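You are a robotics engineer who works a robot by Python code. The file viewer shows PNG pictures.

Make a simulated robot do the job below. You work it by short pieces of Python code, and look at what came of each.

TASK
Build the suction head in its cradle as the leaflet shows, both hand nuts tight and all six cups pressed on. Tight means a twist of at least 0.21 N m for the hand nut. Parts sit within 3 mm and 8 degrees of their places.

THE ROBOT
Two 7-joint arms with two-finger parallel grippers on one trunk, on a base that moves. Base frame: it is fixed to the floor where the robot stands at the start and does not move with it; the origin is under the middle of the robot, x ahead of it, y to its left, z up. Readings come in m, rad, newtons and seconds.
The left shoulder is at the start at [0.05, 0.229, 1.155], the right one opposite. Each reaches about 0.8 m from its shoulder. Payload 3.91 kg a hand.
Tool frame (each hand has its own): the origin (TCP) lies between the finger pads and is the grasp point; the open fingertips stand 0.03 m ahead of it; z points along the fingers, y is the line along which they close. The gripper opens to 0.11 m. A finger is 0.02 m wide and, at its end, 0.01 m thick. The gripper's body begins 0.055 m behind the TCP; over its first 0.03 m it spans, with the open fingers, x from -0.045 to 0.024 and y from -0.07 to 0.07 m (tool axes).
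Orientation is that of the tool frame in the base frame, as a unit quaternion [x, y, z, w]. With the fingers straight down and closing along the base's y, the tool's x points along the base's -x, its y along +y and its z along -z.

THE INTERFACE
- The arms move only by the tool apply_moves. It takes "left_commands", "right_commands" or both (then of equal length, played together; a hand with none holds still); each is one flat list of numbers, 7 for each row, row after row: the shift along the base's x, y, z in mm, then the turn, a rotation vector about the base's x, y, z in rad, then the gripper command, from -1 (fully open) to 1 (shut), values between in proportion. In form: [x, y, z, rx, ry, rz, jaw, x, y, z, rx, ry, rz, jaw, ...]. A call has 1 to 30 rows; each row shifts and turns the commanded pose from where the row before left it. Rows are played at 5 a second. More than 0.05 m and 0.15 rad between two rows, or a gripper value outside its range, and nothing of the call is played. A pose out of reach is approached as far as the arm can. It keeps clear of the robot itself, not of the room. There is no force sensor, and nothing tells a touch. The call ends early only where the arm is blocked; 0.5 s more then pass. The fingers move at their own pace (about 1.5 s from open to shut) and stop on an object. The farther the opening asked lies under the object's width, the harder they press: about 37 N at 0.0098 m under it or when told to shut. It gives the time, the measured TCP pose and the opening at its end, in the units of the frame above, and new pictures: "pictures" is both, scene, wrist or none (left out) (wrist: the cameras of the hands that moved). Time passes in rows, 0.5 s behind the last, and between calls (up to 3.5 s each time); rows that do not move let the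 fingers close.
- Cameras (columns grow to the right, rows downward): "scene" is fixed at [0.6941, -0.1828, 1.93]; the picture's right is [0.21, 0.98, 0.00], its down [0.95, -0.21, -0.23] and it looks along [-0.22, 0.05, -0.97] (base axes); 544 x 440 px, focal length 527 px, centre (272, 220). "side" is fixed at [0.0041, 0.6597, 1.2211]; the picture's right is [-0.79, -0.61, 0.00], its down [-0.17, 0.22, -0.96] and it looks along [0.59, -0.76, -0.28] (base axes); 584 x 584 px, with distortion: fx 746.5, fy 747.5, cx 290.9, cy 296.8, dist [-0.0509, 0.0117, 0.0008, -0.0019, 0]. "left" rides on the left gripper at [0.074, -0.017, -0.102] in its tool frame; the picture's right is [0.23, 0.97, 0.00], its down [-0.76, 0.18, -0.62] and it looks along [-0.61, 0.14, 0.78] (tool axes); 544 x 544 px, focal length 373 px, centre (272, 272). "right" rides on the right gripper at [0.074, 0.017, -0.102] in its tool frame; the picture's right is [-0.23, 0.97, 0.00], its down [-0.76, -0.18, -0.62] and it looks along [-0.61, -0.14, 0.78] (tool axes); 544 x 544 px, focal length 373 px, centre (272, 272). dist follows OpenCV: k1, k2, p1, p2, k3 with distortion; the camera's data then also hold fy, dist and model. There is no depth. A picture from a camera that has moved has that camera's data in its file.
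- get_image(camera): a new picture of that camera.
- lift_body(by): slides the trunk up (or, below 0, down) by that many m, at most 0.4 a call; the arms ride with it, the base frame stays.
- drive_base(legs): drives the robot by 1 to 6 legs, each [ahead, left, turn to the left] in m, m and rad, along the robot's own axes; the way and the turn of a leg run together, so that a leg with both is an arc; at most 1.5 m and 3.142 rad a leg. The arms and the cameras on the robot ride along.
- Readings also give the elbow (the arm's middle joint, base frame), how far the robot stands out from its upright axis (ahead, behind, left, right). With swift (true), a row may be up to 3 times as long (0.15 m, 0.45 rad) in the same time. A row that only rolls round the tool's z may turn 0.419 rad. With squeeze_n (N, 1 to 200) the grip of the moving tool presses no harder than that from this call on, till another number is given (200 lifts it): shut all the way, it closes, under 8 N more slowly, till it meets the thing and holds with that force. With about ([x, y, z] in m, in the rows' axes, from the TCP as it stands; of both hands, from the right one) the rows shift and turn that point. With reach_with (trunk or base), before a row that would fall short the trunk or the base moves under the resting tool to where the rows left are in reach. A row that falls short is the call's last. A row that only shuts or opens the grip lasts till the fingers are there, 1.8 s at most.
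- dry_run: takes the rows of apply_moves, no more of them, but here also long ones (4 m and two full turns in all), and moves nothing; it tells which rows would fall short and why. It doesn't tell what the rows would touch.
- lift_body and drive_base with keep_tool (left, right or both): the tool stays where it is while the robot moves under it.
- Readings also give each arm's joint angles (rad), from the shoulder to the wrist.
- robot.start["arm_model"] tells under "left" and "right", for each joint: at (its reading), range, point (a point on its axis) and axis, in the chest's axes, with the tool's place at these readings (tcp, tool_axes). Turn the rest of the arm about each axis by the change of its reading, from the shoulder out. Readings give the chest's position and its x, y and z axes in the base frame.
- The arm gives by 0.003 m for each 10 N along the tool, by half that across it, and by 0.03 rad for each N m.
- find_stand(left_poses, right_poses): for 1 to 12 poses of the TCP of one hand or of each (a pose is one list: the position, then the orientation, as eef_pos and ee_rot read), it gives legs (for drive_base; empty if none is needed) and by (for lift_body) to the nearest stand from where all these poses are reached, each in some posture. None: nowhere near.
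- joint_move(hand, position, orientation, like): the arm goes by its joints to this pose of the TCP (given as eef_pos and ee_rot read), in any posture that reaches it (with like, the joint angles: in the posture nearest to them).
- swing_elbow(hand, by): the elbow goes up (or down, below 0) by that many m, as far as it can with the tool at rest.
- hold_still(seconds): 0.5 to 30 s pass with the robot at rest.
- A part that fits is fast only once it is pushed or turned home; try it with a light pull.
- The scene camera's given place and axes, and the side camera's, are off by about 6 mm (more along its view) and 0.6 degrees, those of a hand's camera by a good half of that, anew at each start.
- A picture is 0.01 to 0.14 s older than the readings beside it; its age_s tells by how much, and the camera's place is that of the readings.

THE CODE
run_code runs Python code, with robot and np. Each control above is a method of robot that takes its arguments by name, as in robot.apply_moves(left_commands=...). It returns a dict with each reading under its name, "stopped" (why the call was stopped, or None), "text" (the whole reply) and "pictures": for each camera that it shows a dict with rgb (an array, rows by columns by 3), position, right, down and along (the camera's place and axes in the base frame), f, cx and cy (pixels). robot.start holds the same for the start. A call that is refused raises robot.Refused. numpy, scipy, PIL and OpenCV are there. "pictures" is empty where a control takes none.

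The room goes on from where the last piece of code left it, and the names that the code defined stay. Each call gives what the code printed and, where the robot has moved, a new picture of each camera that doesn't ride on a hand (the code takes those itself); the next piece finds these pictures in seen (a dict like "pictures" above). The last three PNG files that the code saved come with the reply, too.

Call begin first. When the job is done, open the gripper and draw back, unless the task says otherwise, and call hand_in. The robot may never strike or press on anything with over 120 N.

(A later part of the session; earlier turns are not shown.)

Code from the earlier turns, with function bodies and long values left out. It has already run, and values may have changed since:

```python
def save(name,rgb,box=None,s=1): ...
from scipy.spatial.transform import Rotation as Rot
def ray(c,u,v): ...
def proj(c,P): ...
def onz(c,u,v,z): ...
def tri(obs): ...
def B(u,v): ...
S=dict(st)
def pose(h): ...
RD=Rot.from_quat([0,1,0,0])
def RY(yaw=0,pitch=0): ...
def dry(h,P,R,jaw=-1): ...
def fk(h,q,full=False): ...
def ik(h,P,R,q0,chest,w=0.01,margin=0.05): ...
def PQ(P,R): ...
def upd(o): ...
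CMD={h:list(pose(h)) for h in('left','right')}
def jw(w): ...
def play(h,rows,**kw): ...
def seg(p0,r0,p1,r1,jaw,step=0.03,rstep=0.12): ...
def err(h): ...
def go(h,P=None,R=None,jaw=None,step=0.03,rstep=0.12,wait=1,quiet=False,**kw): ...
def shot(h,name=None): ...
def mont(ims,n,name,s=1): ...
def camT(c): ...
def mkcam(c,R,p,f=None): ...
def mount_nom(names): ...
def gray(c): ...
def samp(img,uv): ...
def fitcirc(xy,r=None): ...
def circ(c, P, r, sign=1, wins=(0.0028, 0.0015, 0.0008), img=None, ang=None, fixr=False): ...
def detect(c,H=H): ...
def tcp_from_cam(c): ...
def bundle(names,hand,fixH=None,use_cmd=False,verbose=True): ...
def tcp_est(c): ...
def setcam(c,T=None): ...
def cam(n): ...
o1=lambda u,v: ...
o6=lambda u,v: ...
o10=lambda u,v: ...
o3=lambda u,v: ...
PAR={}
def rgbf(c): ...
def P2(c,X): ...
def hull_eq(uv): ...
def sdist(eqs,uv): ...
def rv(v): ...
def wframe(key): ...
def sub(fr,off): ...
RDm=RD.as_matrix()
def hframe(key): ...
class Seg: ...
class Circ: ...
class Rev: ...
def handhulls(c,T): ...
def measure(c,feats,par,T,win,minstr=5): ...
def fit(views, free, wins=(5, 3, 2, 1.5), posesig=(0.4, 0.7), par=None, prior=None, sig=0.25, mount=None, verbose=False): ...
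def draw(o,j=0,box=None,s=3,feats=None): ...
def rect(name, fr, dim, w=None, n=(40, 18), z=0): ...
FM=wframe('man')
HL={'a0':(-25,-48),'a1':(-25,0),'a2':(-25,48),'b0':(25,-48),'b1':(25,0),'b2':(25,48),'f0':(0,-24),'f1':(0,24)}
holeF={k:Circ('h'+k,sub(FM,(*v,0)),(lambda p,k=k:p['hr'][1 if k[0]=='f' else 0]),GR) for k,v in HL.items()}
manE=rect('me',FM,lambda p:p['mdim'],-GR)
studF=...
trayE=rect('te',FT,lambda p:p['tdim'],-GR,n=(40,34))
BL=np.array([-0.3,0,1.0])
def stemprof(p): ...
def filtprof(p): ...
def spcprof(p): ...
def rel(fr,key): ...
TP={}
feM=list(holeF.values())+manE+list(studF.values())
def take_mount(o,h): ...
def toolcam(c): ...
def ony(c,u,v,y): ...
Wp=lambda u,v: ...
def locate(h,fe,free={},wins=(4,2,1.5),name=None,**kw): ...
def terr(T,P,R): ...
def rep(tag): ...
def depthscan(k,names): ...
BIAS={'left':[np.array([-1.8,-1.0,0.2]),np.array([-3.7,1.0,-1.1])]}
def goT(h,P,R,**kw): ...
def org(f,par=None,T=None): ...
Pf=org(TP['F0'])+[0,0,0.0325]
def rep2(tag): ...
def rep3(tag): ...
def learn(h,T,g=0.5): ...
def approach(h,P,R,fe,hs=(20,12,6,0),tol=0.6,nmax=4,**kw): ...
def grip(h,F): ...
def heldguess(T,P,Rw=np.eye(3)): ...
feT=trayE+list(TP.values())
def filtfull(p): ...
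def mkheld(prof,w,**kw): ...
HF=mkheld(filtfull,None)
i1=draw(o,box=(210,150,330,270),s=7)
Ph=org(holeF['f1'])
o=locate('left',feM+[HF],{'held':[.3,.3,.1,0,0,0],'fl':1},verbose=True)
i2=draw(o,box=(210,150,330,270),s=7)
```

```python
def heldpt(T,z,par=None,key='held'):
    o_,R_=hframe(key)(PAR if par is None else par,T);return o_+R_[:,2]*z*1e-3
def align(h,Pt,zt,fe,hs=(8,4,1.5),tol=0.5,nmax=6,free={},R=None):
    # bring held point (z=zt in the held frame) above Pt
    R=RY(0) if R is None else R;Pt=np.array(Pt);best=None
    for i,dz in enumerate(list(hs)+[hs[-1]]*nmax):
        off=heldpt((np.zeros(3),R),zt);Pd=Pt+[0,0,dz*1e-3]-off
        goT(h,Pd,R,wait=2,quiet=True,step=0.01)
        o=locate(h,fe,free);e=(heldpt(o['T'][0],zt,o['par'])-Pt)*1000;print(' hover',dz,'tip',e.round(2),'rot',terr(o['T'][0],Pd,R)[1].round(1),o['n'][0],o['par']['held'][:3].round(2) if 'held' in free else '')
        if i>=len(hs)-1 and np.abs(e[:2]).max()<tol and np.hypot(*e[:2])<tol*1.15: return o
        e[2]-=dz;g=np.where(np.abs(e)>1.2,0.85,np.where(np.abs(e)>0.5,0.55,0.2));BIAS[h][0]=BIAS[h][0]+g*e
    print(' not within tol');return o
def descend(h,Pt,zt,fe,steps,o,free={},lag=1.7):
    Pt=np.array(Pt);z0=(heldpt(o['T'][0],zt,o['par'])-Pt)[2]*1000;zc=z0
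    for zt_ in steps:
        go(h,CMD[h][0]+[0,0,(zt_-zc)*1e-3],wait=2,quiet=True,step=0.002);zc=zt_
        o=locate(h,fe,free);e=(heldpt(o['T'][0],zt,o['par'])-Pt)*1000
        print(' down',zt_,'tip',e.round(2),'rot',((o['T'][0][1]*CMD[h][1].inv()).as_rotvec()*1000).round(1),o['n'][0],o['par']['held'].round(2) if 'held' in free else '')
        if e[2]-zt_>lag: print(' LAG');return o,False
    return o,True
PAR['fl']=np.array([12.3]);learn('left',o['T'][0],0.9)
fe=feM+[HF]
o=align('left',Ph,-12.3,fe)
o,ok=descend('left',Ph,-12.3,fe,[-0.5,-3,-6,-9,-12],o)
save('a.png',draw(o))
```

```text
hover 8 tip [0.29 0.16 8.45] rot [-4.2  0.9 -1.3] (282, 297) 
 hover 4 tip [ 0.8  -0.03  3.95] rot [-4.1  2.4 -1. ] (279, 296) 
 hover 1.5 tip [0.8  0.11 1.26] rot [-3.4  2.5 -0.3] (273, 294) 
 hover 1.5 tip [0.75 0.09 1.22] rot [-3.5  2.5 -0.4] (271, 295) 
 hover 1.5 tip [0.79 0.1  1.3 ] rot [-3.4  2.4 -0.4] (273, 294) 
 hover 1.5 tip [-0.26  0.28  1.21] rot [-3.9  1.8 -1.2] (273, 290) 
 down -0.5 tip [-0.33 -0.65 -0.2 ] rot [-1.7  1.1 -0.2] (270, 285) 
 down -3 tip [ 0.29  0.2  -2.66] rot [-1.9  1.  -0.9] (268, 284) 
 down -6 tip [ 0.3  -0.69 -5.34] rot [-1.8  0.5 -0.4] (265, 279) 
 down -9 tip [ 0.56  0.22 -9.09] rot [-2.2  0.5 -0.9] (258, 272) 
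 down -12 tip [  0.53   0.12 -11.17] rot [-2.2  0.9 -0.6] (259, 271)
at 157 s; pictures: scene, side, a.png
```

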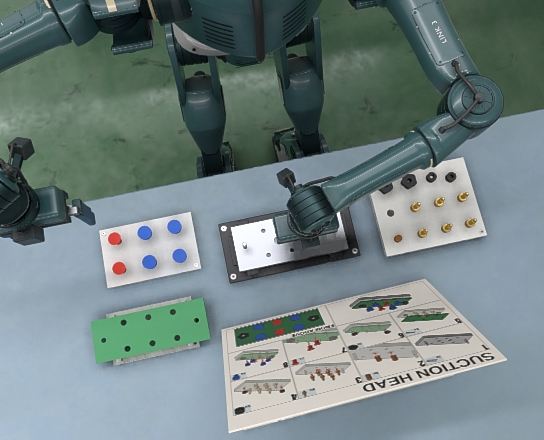

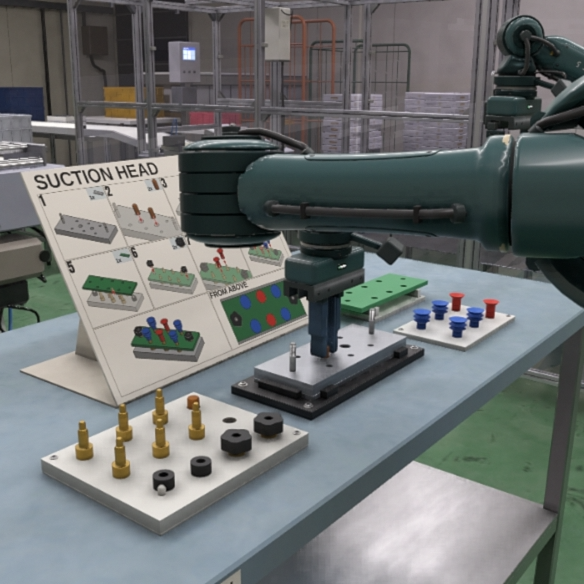

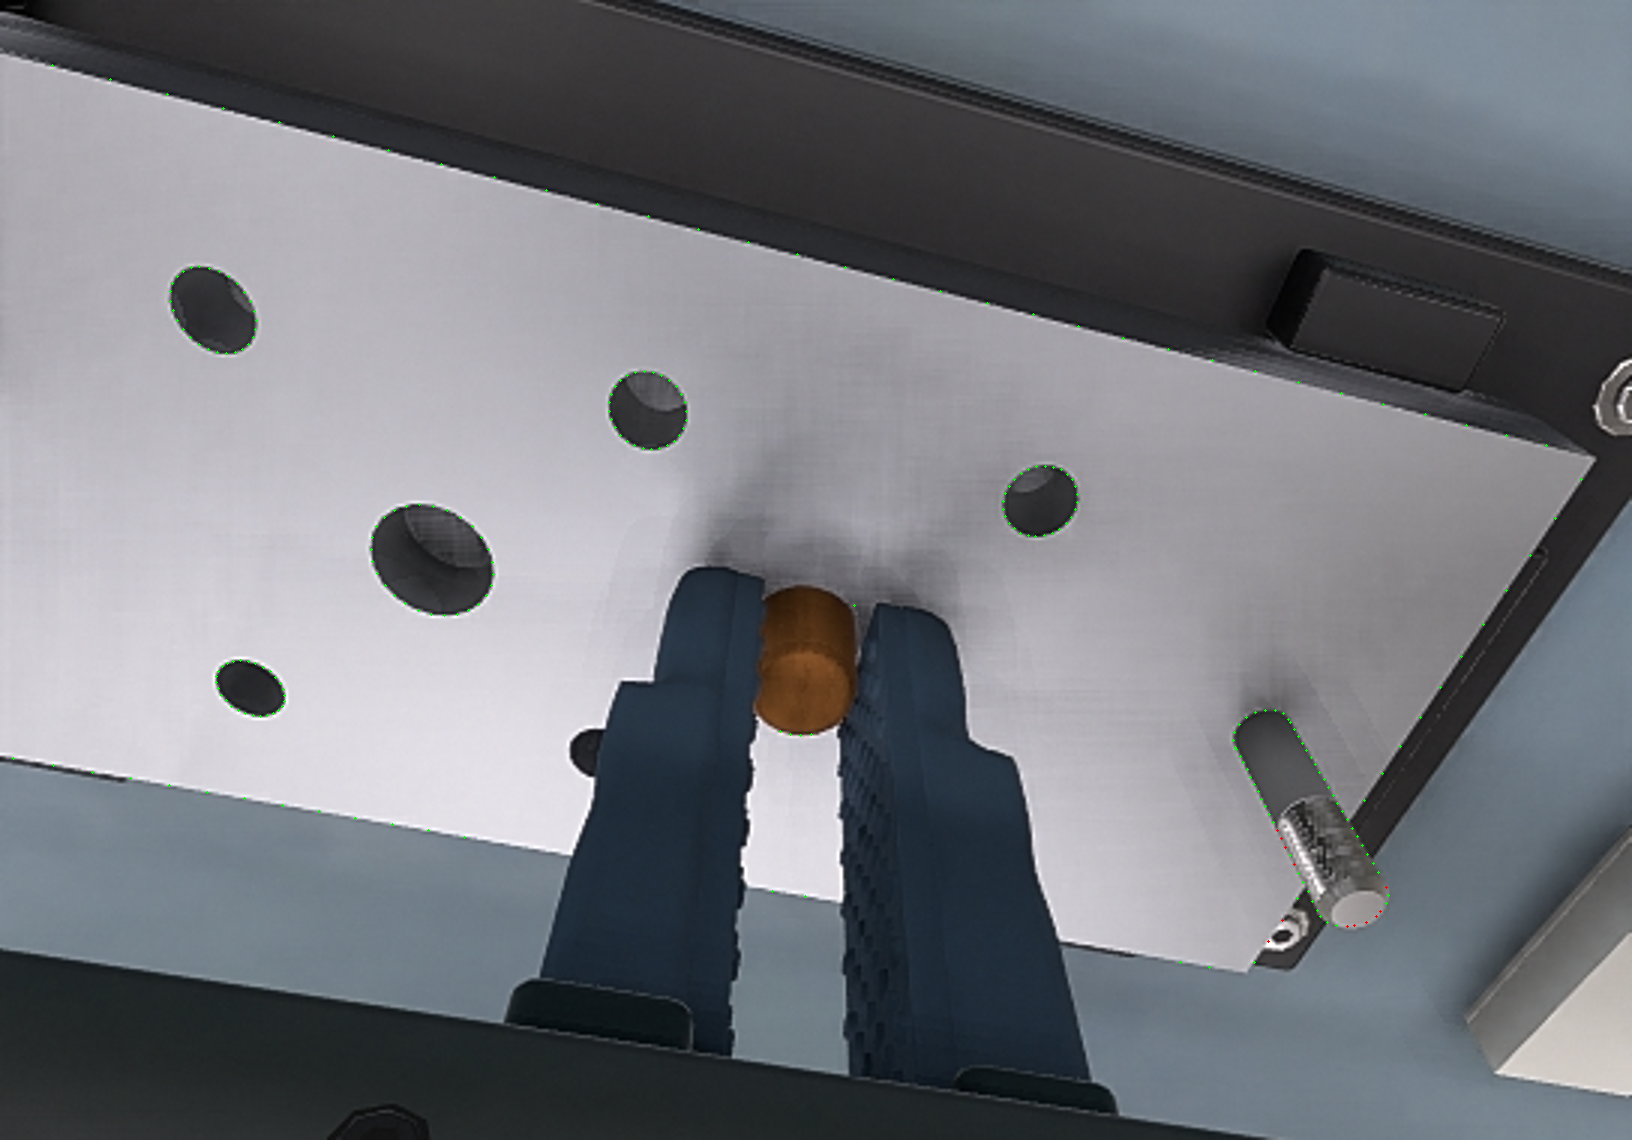

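```python
def release(h,w,n=5):
    play(h,[[0]*6+[jw(w)]]*n);print('opened',S[h+'_gripper_width'])
go('left',CMD['left'][0]+[0,0,-0.0012],wait=2,quiet=True)
o=locate('left',fe);print((heldpt(o['T'][0],-12.3)-Ph)*1000)
release('left',0.026)
MP={}
PAR['mf1']=np.array([0,24,-2,0,0,0.]);MP['f1']=Rev('mf1',rel(FM,'mf1'),filtprof,BL,zr=(4,99))
def feMan():
    return [v for k,v in holeF.items() if k not in MP]+manE+[v for k,v in studF.items()]+list(MP.values())
v1=shot('left')
go('left',CMD['left'][0]+[0,0,0.05],step=0.01,wait=0,quiet=True)
go('left',CMD['left'][0]+[0.06,0,0.02],RY(0,-15),wait=2,quiet=True,jaw=jw(0.06));v2=shot('left')
go('left',CMD['left'][0]+[-0.12,0,-0.01],RY(0,20),wait=2,quiet=True);v3=shot('left')
o=fit([(v,feMan()) for v in(v1,v2,v3)],{'mf1':[1,1,3,0,0,0]},verbose=True)
mont([draw(o,j,s=1.5) for j in range(3)],2,'a.png')
```

```text
[ -0.5108   0.1724 -12.5284]
opened 0.0258
mf1 [-0.34 24.22 -1.16  0.    0.    0.  ] sd [0.06 0.04 0.11 0.   0.   0.  ]
0 (273, 287) 0.137 [-0.13 -0.5   0.22  0.26 -0.32 -0.58]
1 (359, 375) 0.136 [-0.21 -0.22 -0.62 -0.05  0.02 -0.07]
2 (317, 331) 0.142 [-0.28  0.31  0.11 -0.16 -0.   -0.18]
at 164 s; pictures: scene, side, a.png
```

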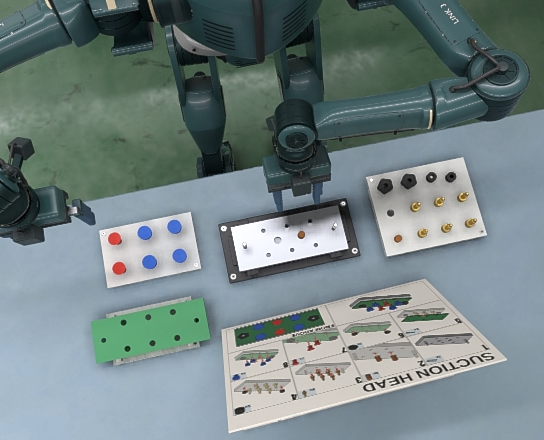

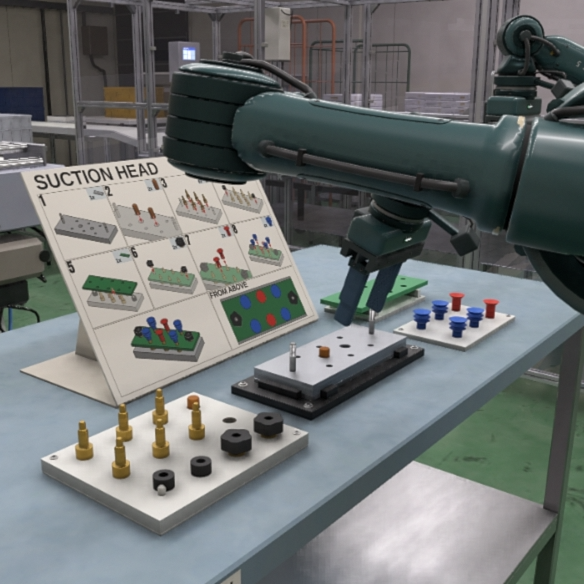

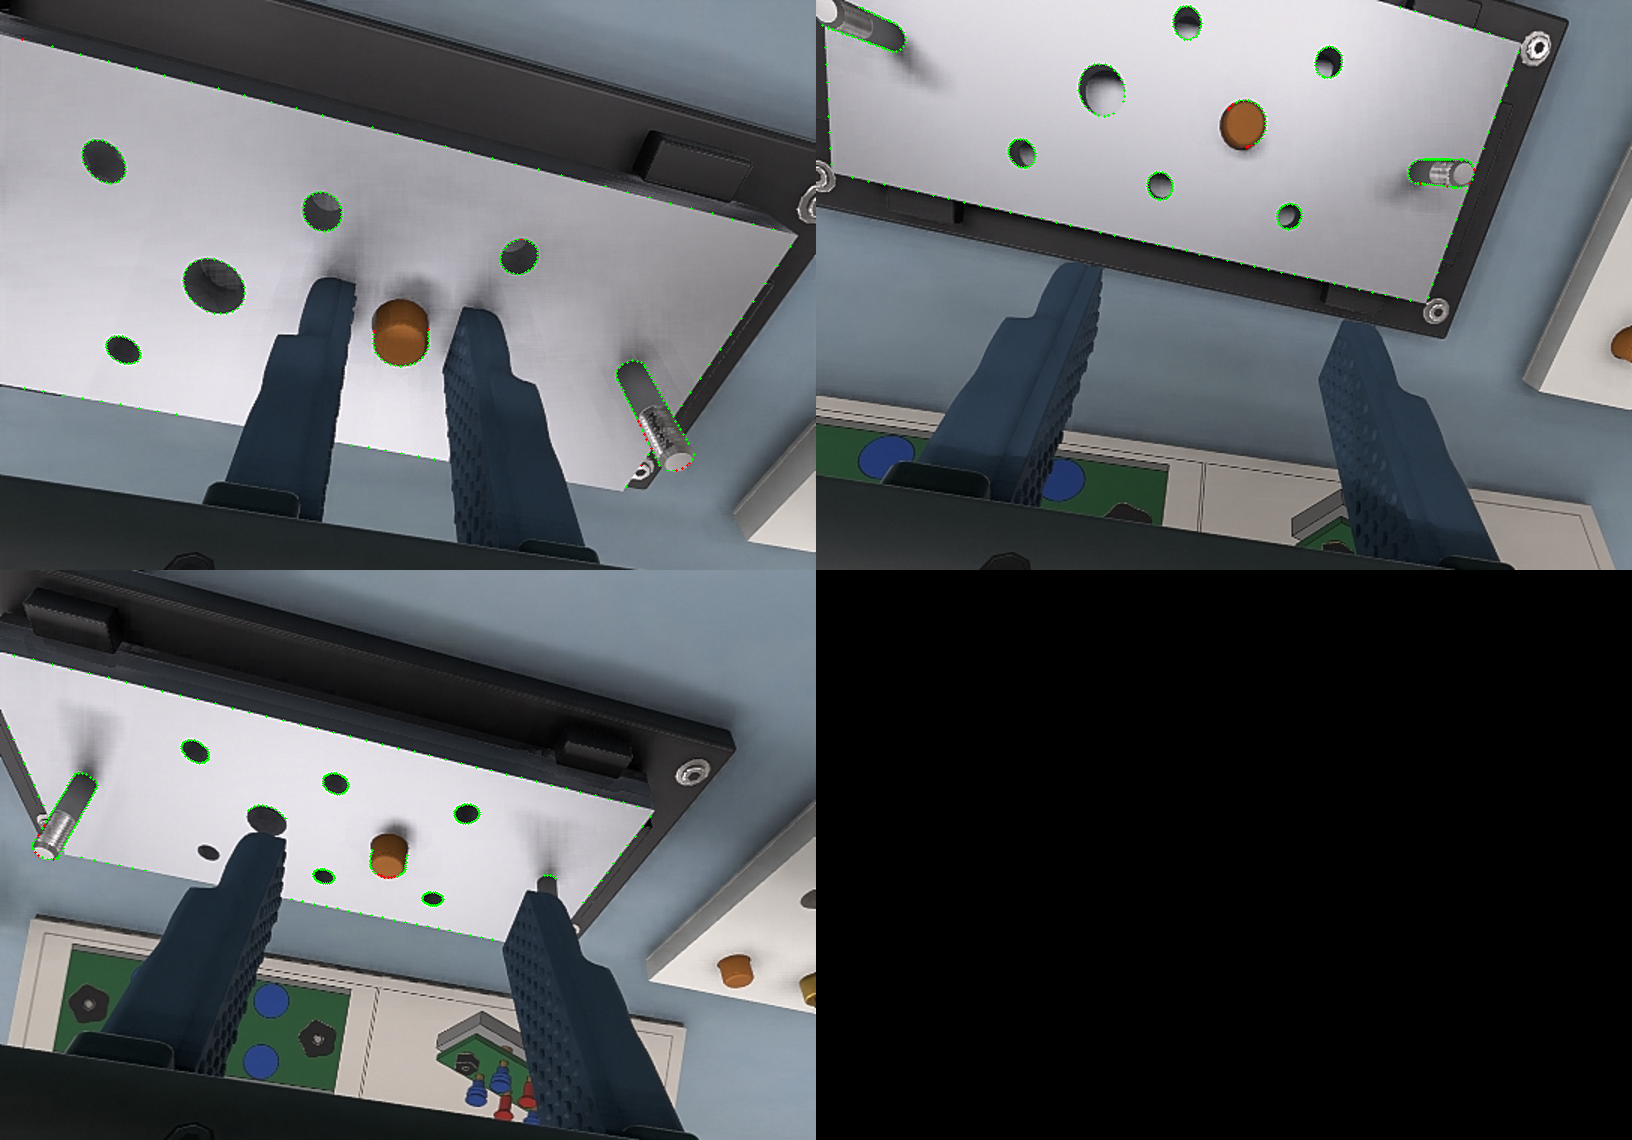

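```python
PAR['mf1']=o['par']['mf1'];PAR['fl']=np.array([12.9])
ZT=0.985
def feTray(): return trayE+list(TP.values())
def travel(h,P,R=None,jaw=None,z=ZT,zend=None,fe=None):
    R=RY(0) if R is None else R
    if CMD[h][0][2]<z-0.003: go(h,[*CMD[h][0][:2],z],wait=0,quiet=True,step=0.015)
    goT(h,[P[0],P[1],z],R,jaw=jaw,wait=1,quiet=True)
    if zend: goT(h,[P[0],P[1],zend],R,wait=2,quiet=True,step=0.015)
    if fe:
        o=locate(h,fe,wins=(5,3,1.5));learn(h,o['T'][0],0.85);print('travel bias',BIAS[h][0].round(2),o['n'][0],o['dT'][0].round(1));return o
def pick(h,key,store,fefn,dz,wopen,F,prof,w,R=None,lift=0.03,hs=(12,0),zend=0.945,hfree=[.3,.4,.1,0,10,0]):
    global HF
    R=RY(0) if R is None else R
    P0=org(store[key]);P=P0+[0,0,dz]
    travel(h,P,R,jaw=jw(wopen),zend=zend,fe=fefn())
    approach(h,P,R,fefn(),hs=hs)
    grip(h,F)
    o=locate(h,fefn());i1=draw(o,box=(190,130,350,330),s=4)
    PAR['held']=heldguess(o['T'][0],P0);print('guess',PAR['held'].round(2));PAR['held'][1]=HY[h];PAR['held'][3]=0
    del store[key]
    go(h,CMD[h][0]+[0,0,lift],step=0.005,wait=2,quiet=True)
    HF=mkheld(prof,w)
    o=locate(h,fefn()+[HF],{'held':hfree},wins=(3,2,1.5));print('held',o['par']['held'].round(2),o['sd']['held'].round(2),'width',S[h+'_gripper_width'])
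    PAR['held']=o['par']['held']
    return o,[i1,draw(o,box=(190,130,350,330),s=4)]
HY={'left':0.2}
go('left',[0.48,-0.07,0.99],RY(0),quiet=True)
o,ims=pick('left','F1',TP,feTray,0.0325,0.03,20,filtfull,None)
assert 0.011<S['left_gripper_width']<0.0145
Ph=org(holeF['f0']);fe=feMan()+[HF]
travel('left',Ph,zend=0.945,fe=fe)
o=align('left',Ph,-12.9,fe)
o,ok=descend('left',Ph,-12.9,fe,[-0.5,-3,-6,-9,-12,-13],o)
mont(ims+[draw(o,box=(190,130,350,330),s=4)],3,'a.png')
```

```text
travel bias [-2.68 -1.3  -0.73] (328, 346) [-0.2 -0.1 -0.1  0.   0.3 -0.4]
 dz 12 err [-0.03  0.64  0.35] [-8.9 -0.5 -3. ] (243, 260)
 dz 0 err [-0.16  0.71 -0.66] [-8.5 -0.3 -3.1] (227, 245)
 dz 0 err [ 0.07  0.61 -0.18] [-8.8 -0.5 -2.7] (224, 246)
 dz 0 err [ 0.83 -0.51  0.82] [-9.2 -0.9 -2.9] (225, 246)
 dz 0 err [-0.18 -0.39 -0.15] [-8.9 -0.8 -3.2] (226, 246)
width 0.0128
guess [  0.18   0.59 -32.33   8.9    0.6    2.87]
held [  0.17   0.27 -32.32   0.     4.46   2.87] [0.08 0.1  0.1  0.   6.86 0.  ] width 0.0128
travel bias [-1.75 -0.32 -0.04] (356, 375) [ 0.4  0.9 -0.2  0.   0.1 -0.7]
 hover 8 tip [ 0.41 -1.88  7.55] rot [-9.2 -0.8 -3. ] (330, 344) 
 hover 4 tip [-0.08  0.57  4.62] rot [-9.2 -1.3 -2.6] (330, 346) 
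 hover 1.5 tip [-0.11  0.56  1.49] rot [-9.  -0.9 -2.7] (325, 341) 
 hover 1.5 tip [-0.14  0.52  1.53] rot [-9.4 -0.9 -3.2] (325, 339) 
 hover 1.5 tip [-0.35 -0.51  1.51] rot [-9.6 -0.7 -2.7] (323, 339) 
 hover 1.5 tip [-0.36 -0.47  1.45] rot [-9.5 -0.7 -3. ] (325, 339) 
 hover 1.5 tip [-0.32 -0.43  1.48] rot [-9.6 -0.9 -2.7] (321, 340) 
 down -0.5 tip [-0.27 -0.4  -0.6 ] rot [-7.1 -2.  -2.6] (309, 326) 
 down -3 tip [-0.35 -0.43 -2.81] rot [-7.  -2.2 -2.9] (306, 323) 
 down -6 tip [-0.38 -0.42 -6.62] rot [-7.2 -2.2 -2.6] (296, 313) 
 down -9 tip [-0.87 -0.3  -9.19] rot [-6.8 -3.2 -2.4] (294, 305) 
 down -12 tip [ -0.87   0.09 -13.16] rot [-6.4 -2.  -2.5] (289, 307) 
 down -13 tip [  0.18  -0.2  -13.15] rot [-6.2 -1.3 -2.4] (290, 306)
at 190 s; pictures: scene, side, a.png
```

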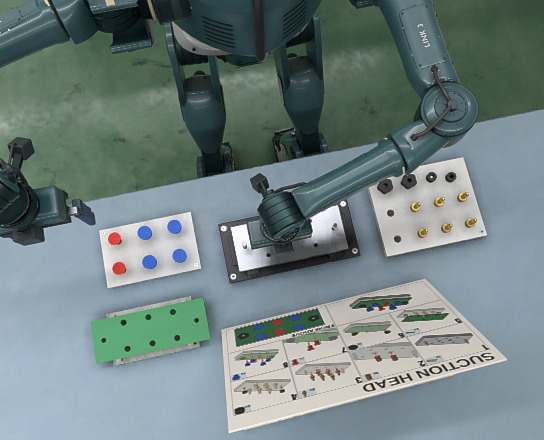

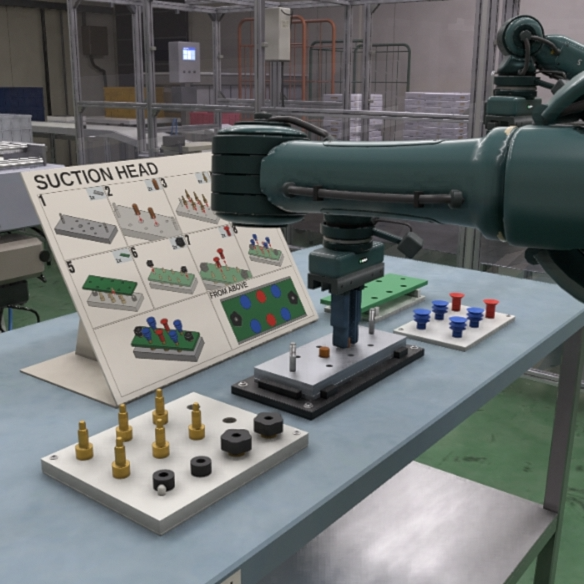

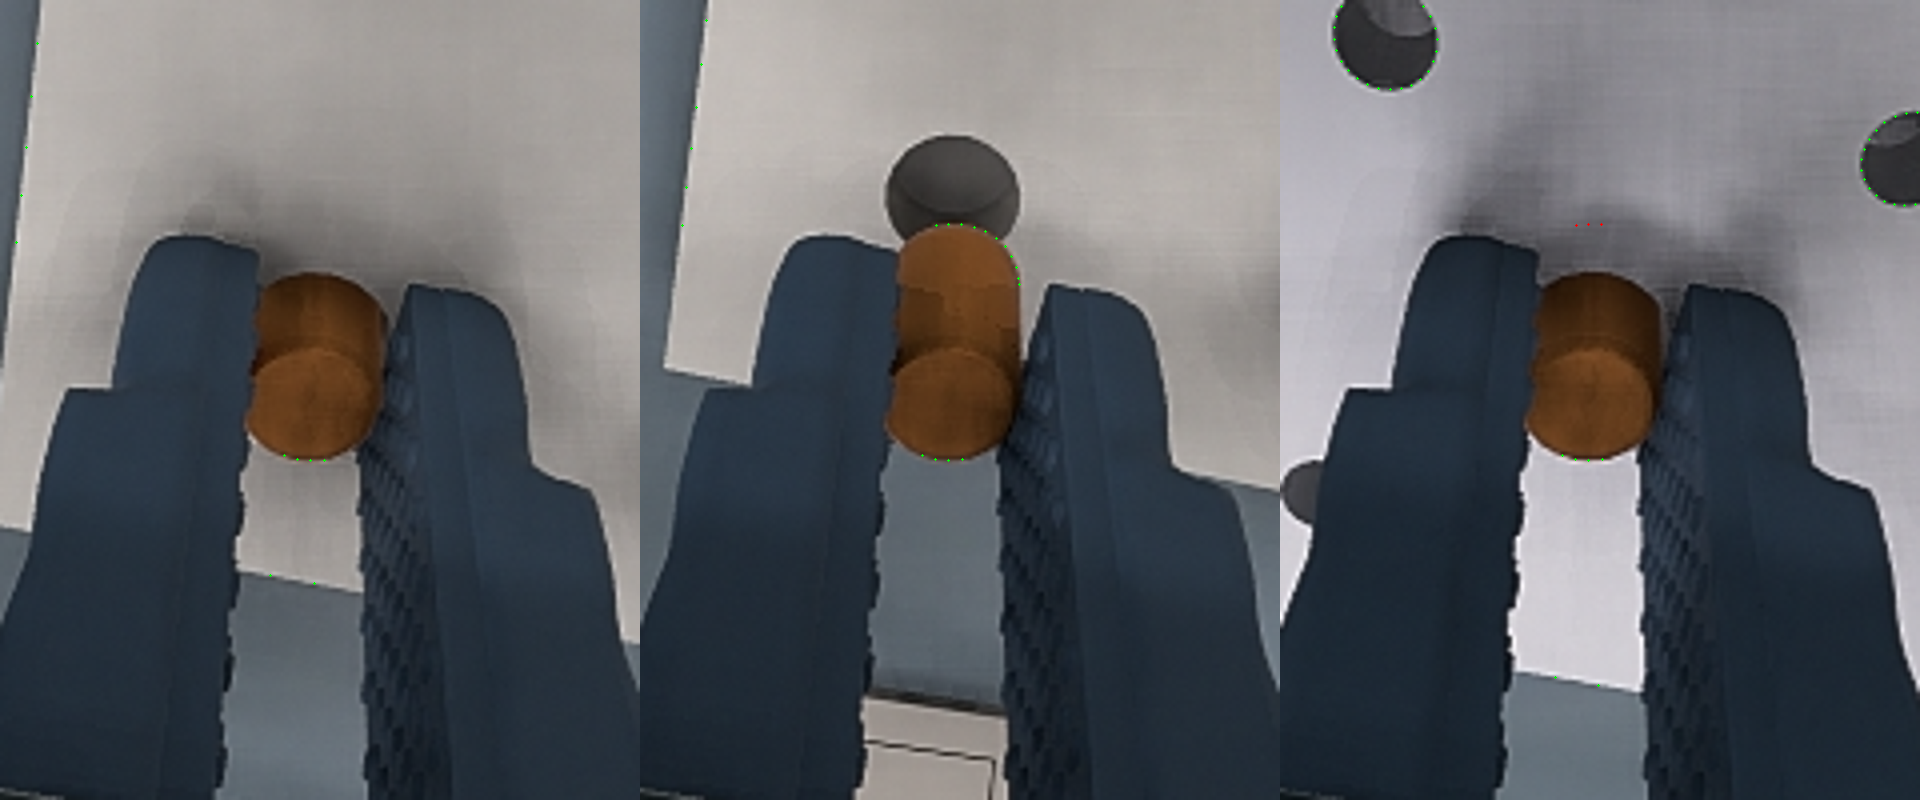

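```python
release('left',0.026)
PAR['mf0']=np.array([0,-24,-1.2,0,0,0.]);MP['f0']=Rev('mf0',rel(FM,'mf0'),filtprof,BL,zr=(4,99))
def learnrot(h,T,th=5.5):
    e=terr(T,*CMD[h])[1];resid=e-BIAS[h][1]   # actual minus wanted
    BIAS[h][1]=BIAS[h][1]+np.where(np.abs(resid)>th,resid*0.8,0)
def travel(h,P,R=None,jaw=None,z=ZT,zend=None,fe=None):
    R=RY(0) if R is None else R
    if CMD[h][0][2]<z-0.003: go(h,[*CMD[h][0][:2],z],wait=0,quiet=True,step=0.015)
    goT(h,[P[0],P[1],z],R,jaw=jaw,wait=1,quiet=True)
    if zend: goT(h,[P[0],P[1],zend],R,wait=2,quiet=True,step=0.015)
    if fe:
        o=locate(h,fe,wins=(5,3,1.5));learn(h,o['T'][0],0.85);learnrot(h,o['T'][0]);print('travel bias',BIAS[h][0].round(2),BIAS[h][1].round(1),o['n'][0],o['dT'][0].round(1));return o
go('left',CMD['left'][0]+[0,0,0.022],step=0.01,wait=1,quiet=True)
o=locate('left',feMan(),{'mf0':[.5,.5,2,0,0,0],'mf1':[.01,.01,2,0,0,0]});print(o['par']['mf0'],o['par']['mf1']);learnrot('left',o['T'][0])
go('left',jaw=jw(0.002),wait=5)
for k in('f0','f1'):
    Ph=org(holeF[k])
    for z in(20,14,11,9,7,5.5):
        goT('left',Ph+[0,0,(z+29.5)*1e-3],RY(0),wait=2,quiet=True,step=0.02 if z==20 else 0.003)
        o=locate('left',feMan());e=(o['T'][0][0]-Ph)*1000;print(k,'cmd tip z',z,'act',(e-[0,0,29.5]).round(2),terr(o['T'][0],Ph,RY(0))[1].round(1))
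        if z>=14: learn('left',o['T'][0],0.5)
    goT('left',Ph+[0,0,0.0495],RY(0),wait=1,quiet=True,step=0.01)
go('left',CMD['left'][0]+[0,-0.024,0.035],jaw=jw(0.05),wait=4,quiet=True)
v1=shot('left')
go('left',CMD['left'][0]+[0.07,0,0.01],RY(0,-15),wait=2,quiet=True);v2=shot('left')
o=fit([(v,feMan()) for v in(v1,v2)],{'mf1':[1,1,3,0,0,0],'mf0':[1,1,3,0,0,0]},verbose=True)
mont([draw(o,j,s=1.5) for j in range(2)],2,'a.png')
```

```text
opened 0.0259
[  0.1936 -24.1506  -1.0919   0.       0.       0.    ] [-0.3357 24.2231 -1.0187  0.      0.      0.    ]
left at [ 0.5162 -0.1186  0.9363] err mm [-1.7 -1.2 -1.3] mrad [-6. -2. -4.] w 0.0
f0 cmd tip z 20 act [-0.78  0.85 19.28] [-0.7 -1.3 -3.3]
f0 cmd tip z 14 act [-0.08 -0.38 13.5 ] [-0.6 -1.1 -3.3]
f0 cmd tip z 11 act [ 1.1   0.32 11.36] [-0.1 -1.  -2.9]
f0 cmd tip z 9 act [ 0.28 -0.05 10.98] [ 0.4 -2.8 -2.2]
f0 cmd tip z 7 act [ 0.32 -0.13 10.96] [ 0.9 -2.8 -1.9]
f0 cmd tip z 5.5 act [ 0.28 -0.06 10.95] [-0.7 -3.1 -1.9]
f1 cmd tip z 20 act [-0.26 -0.26 21.25] [ 0.5  1.9 -2.7]
f1 cmd tip z 14 act [-0.22  0.18 13.99] [ 1.3  3.3 -2. ]
f1 cmd tip z 11 act [ 0.81 -0.09 11.02] [ 1.6  2.9 -2. ]
f1 cmd tip z 9 act [ 0.19 -0.18 10.94] [ 1.   1.5 -1.8]
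f1 cmd tip z 7 act [ 0.13 -0.11 10.94] [-0.8  0.3 -2.2]
f1 cmd tip z 5.5 act [ 0.11 -0.1  10.92] [-1.2 -0.1 -2.2]
mf1 [-0.72 24.28 -1.13  0.    0.    0.  ] sd [0.05 0.06 0.17 0.   0.   0.  ]
mf0 [ -0.68 -24.3   -1.26   0.     0.     0.  ] sd [0.05 0.05 0.16 0.   0.   0.  ]
0 (352, 368) 0.119 [ 0.58 -0.2   0.11  0.1  -0.08 -0.49]
1 (323, 339) 0.129 [ 0.66 -0.32 -0.23 -0.07 -0.39  0.35]
at 209 s; pictures: scene, side, a.png
```

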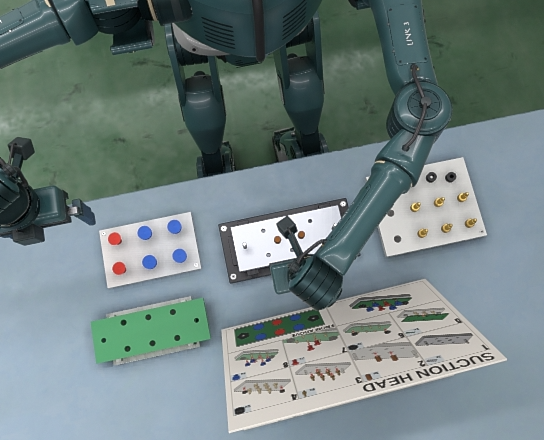

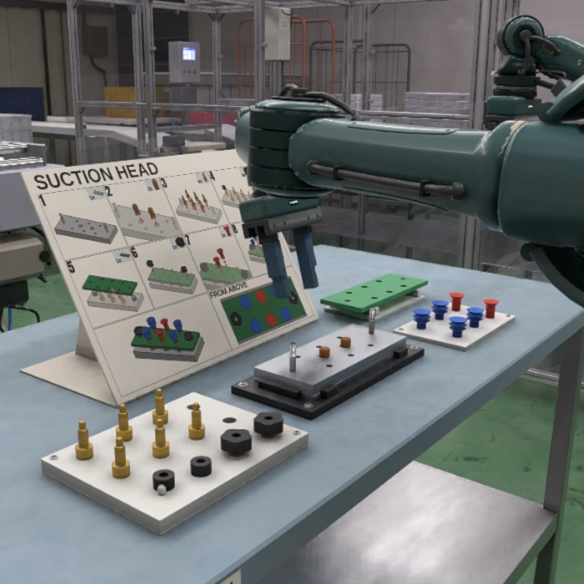

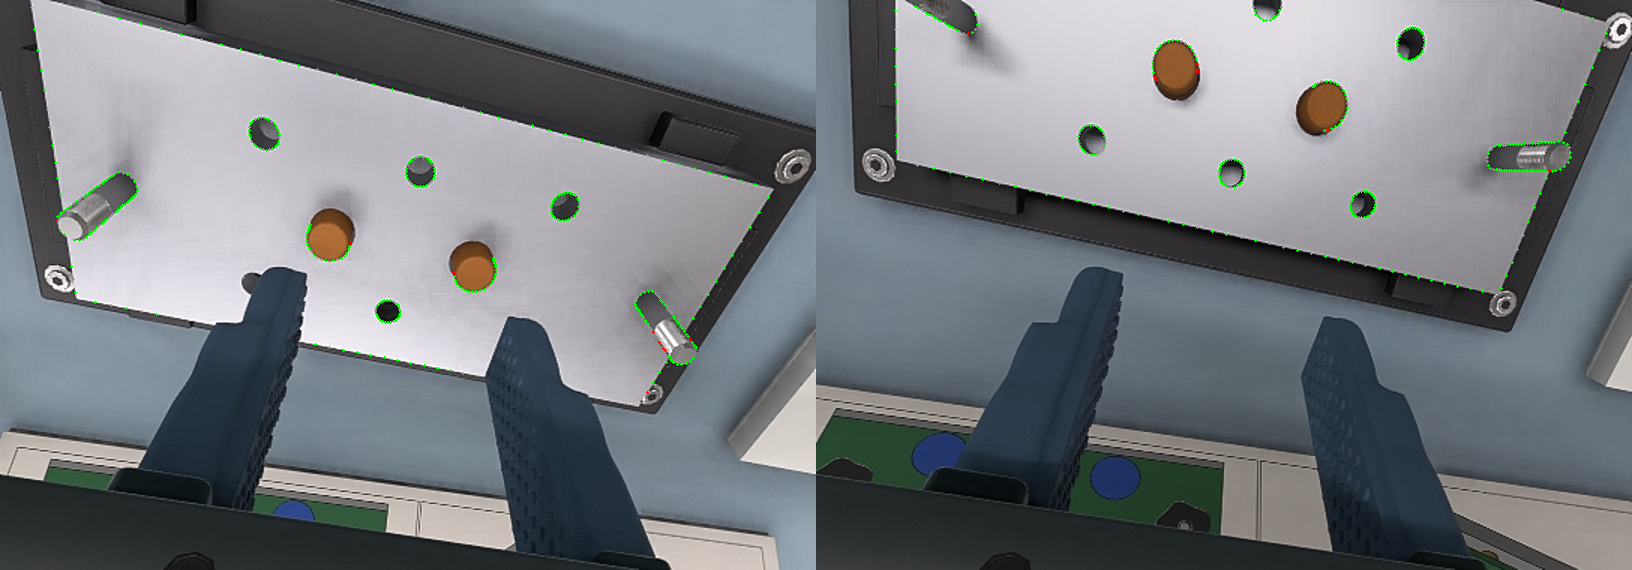

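```python
PAR['mf0']=o['par']['mf0'];PAR['mf1']=o['par']['mf1']
go('left',[0.52,-0.09,0.99],RY(0),quiet=True)
PAR['sp']=np.array([4.0,12.,1.0])
def stemfull(p):
    r,L,c=p['sp'];return [(r-c,-L),(r,-L+c),(r,0)]+stemprof(p)
o,ims=pick('left','S3',TP,feTray,0.0318,0.03,20,stemfull,None,zend=0.955,hs=(14,0))
o=locate('left',feTray()+[HF],{'sp':[0.5,3,0]},wins=(4,2,1.5),verbose=True)
mont(ims+[draw(o,box=(190,130,350,330),s=4)],3,'a.png');save('b.png',robot.get_image(camera='side')['pictures']['side']['rgb'],(100,330,280,460),6)
```

```text
travel bias [-1.84 -1.72 -0.56] [-4.9 -1.5  0. ] (409, 437) [-0.5 -0.4 -0.7  0.5  0.3 -0.4]
 dz 14 err [ 0.18  0.7  -0.49] [ 2.   0.2 -1.2] (342, 371)
 dz 0 err [-0.77 -0.26  1.01] [ 2.   0.  -0.3] (326, 363)
 dz 0 err [0.37 0.62 1.07] [ 1.4 -0.4 -1.2] (311, 358)
 dz 0 err [ 0.34  0.59 -0.04] [ 1.5 -0.4 -0.6] (306, 353)
width 0.0156
guess [ -0.35  -0.59 -31.8   -1.34   0.46   0.66]
held [ -0.19   0.22 -31.8    0.   -10.33   0.66] [0.08 0.06 0.1  0.   4.24 0.  ] width 0.0156
sp [ 3.88 11.84  1.  ] sd [0.29 0.74 0.  ]
0 (341, 374) 0.158 [ 0.28  0.05  0.53  0.59  0.25 -0.6 ]
at 220 s; pictures: scene, side, a.png, b.png
```

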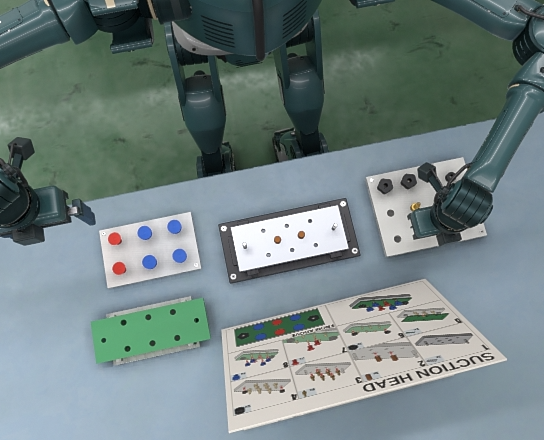

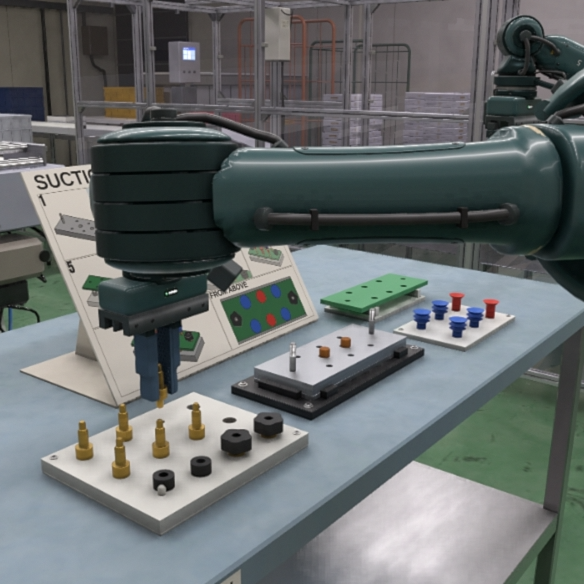

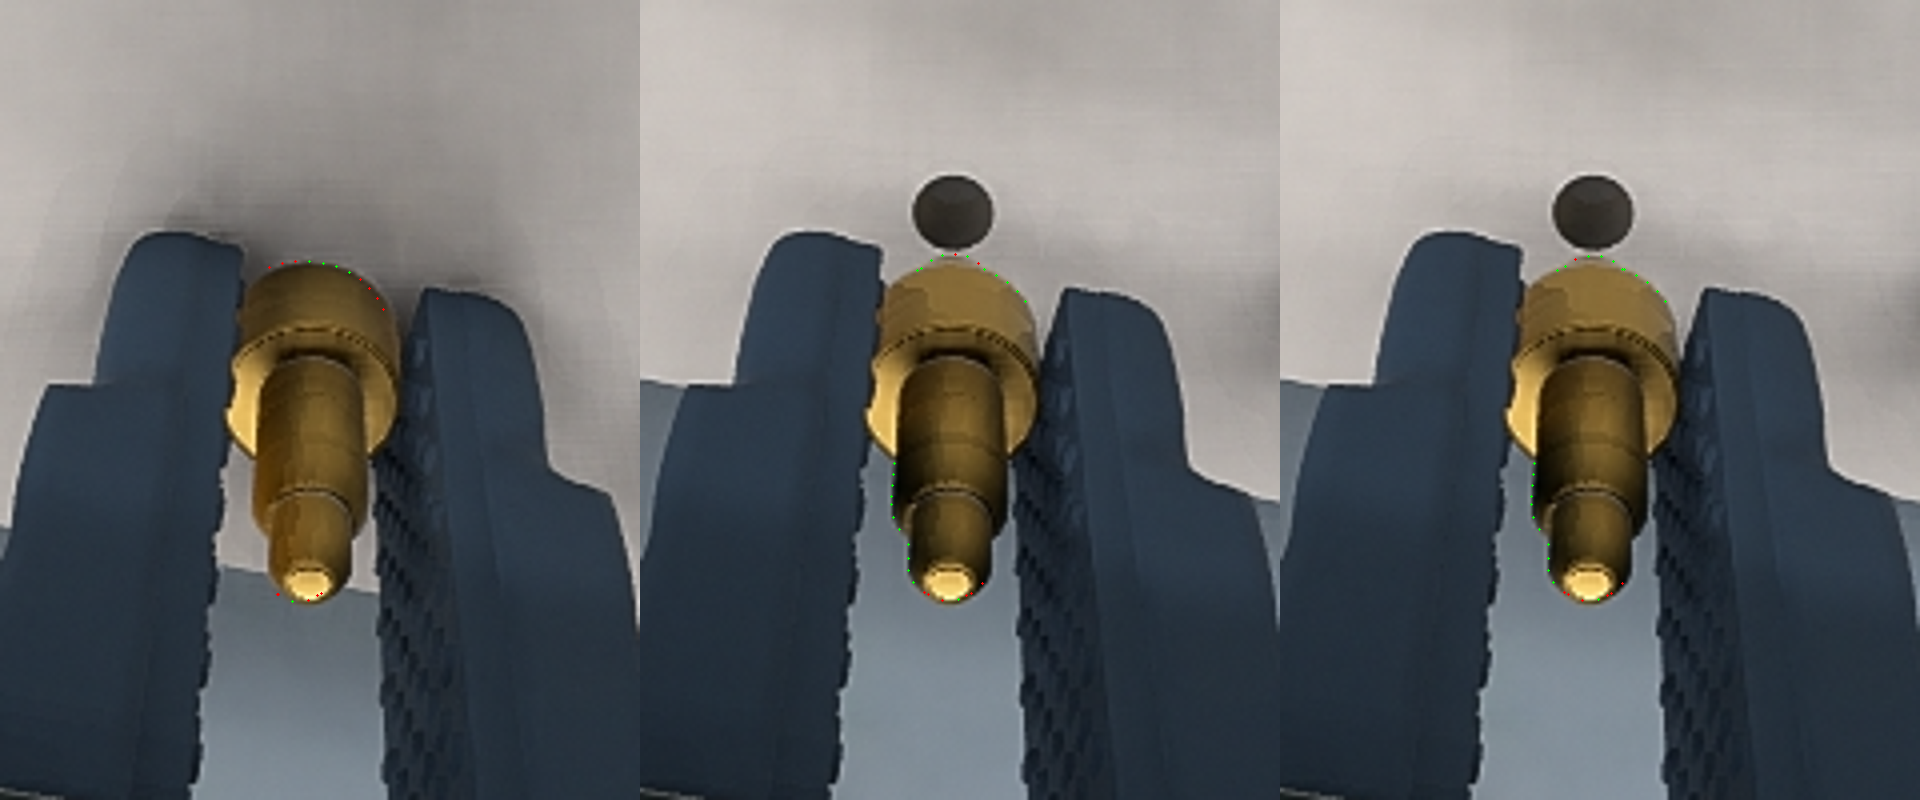

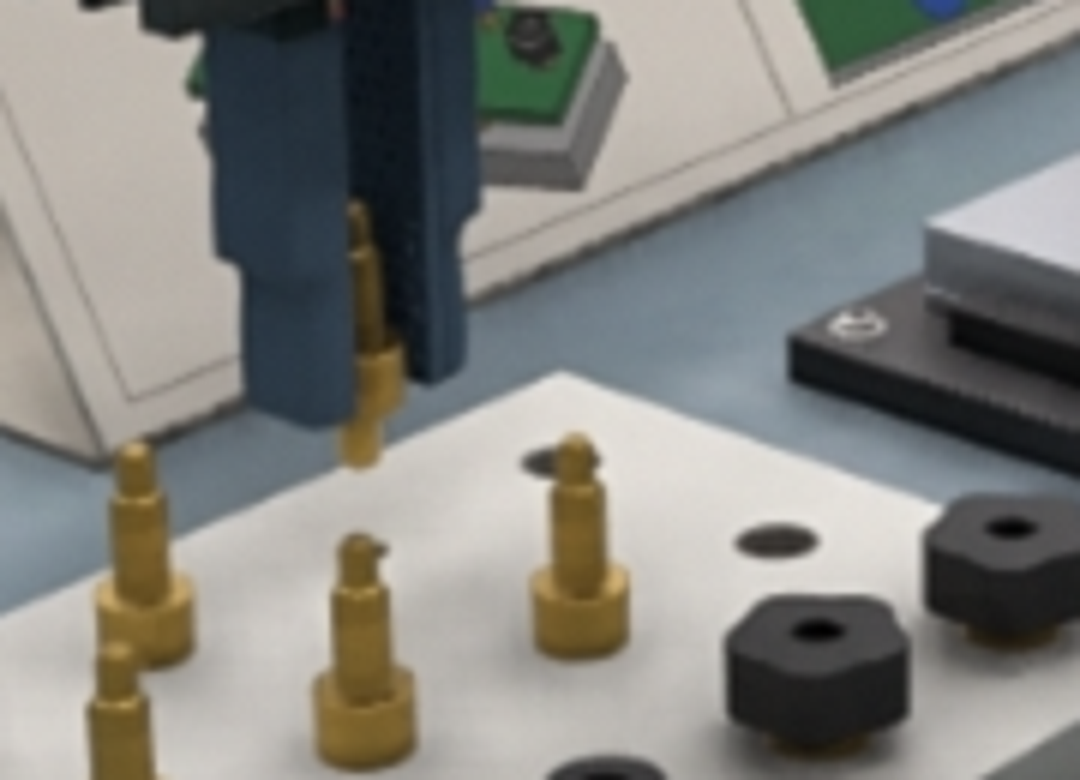

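```python
PAR['sp']=np.array([3.95,12.,1.0])
def place_stem(k):
    Ph=org(holeF[k]);fe=feMan()+[HF]
    travel('left',Ph,zend=0.955,fe=fe)
    o=align('left',Ph,-12,fe,hs=(9,4,1.5))
    o,ok=descend('left',Ph,-12,fe,[-0.5,-2.5,-5,-8,-11],o,lag=1.6)
    if ok: o,_=descend('left',Ph,-12,fe,[-12.5,-14],o,lag=3)
    return o,ok
def done_stem(k):
    release('left',0.028)
    PAR['m'+k]=np.array([*HL[k],0,0,0,0.]);MP[k]=Rev('m'+k,rel(FM,'m'+k),stemprof,BL)
    go('left',CMD['left'][0]+[0,0,0.045],step=0.01,wait=2,quiet=True)
    o=locate('left',feMan(),{'m'+k:[.5,.5,.1,10,10,0]});PAR['m'+k]=o['par']['m'+k];print(k,PAR['m'+k].round(2),o['n'])
    return o
o,ok=place_stem('b0');i1=draw(o,s=1.5)
if ok:
    o=done_stem('b0');mont([i1,draw(o,s=1.5)],2,'a.png')
else: save('a.png',draw(o))
```

```text
travel bias [-2.21 -3.07 -1.05] [-4.9 -1.5  0. ] (357, 369) [-0.4 -0.  -0.2  0.1 -0.1 -0.2]
 hover 9 tip [0.49 0.74 9.5 ] rot [ 1.1 -0.6 -0.3] (337, 347) 
 hover 4 tip [ 0.27 -0.2   4.38] rot [ 2.  -0.1 -0.1] (320, 336) 
 hover 1.5 tip [ 0.27 -0.23  2.16] rot [ 1.3  0.2 -0.3] (313, 332) 
 down -0.5 tip [ 0.58  0.8  -0.35] rot [-3.2 -1.9 -0.5] (303, 326) 
 down -2.5 tip [ 0.7   0.72 -2.88] rot [-3.8 -1.8 -0.1] (284, 312) 
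 down -5 tip [ 0.78  0.7  -5.24] rot [-3.6 -2.4 -0.1] (276, 307) 
 down -8 tip [ 0.8   0.66 -7.78] rot [-4.1 -2.  -0.6] (281, 306) 
 down -11 tip [ -0.24   0.65 -11.27] rot [-4.1 -2.2 -0.3] (273, 302) 
 down -12.5 tip [ -0.15   0.65 -11.36] rot [-4.3 -2.1 -0.1] (272, 302) 
 down -14 tip [ -0.13   0.65 -11.93] rot [-3.3 -2.9 -0.2] (277, 302) 
opened 0.0276
b0 [ 24.67 -47.43   0.01  -0.99  -0.06   0.  ] [(358, 376)]
at 236 s; pictures: scene, side, a.png
```

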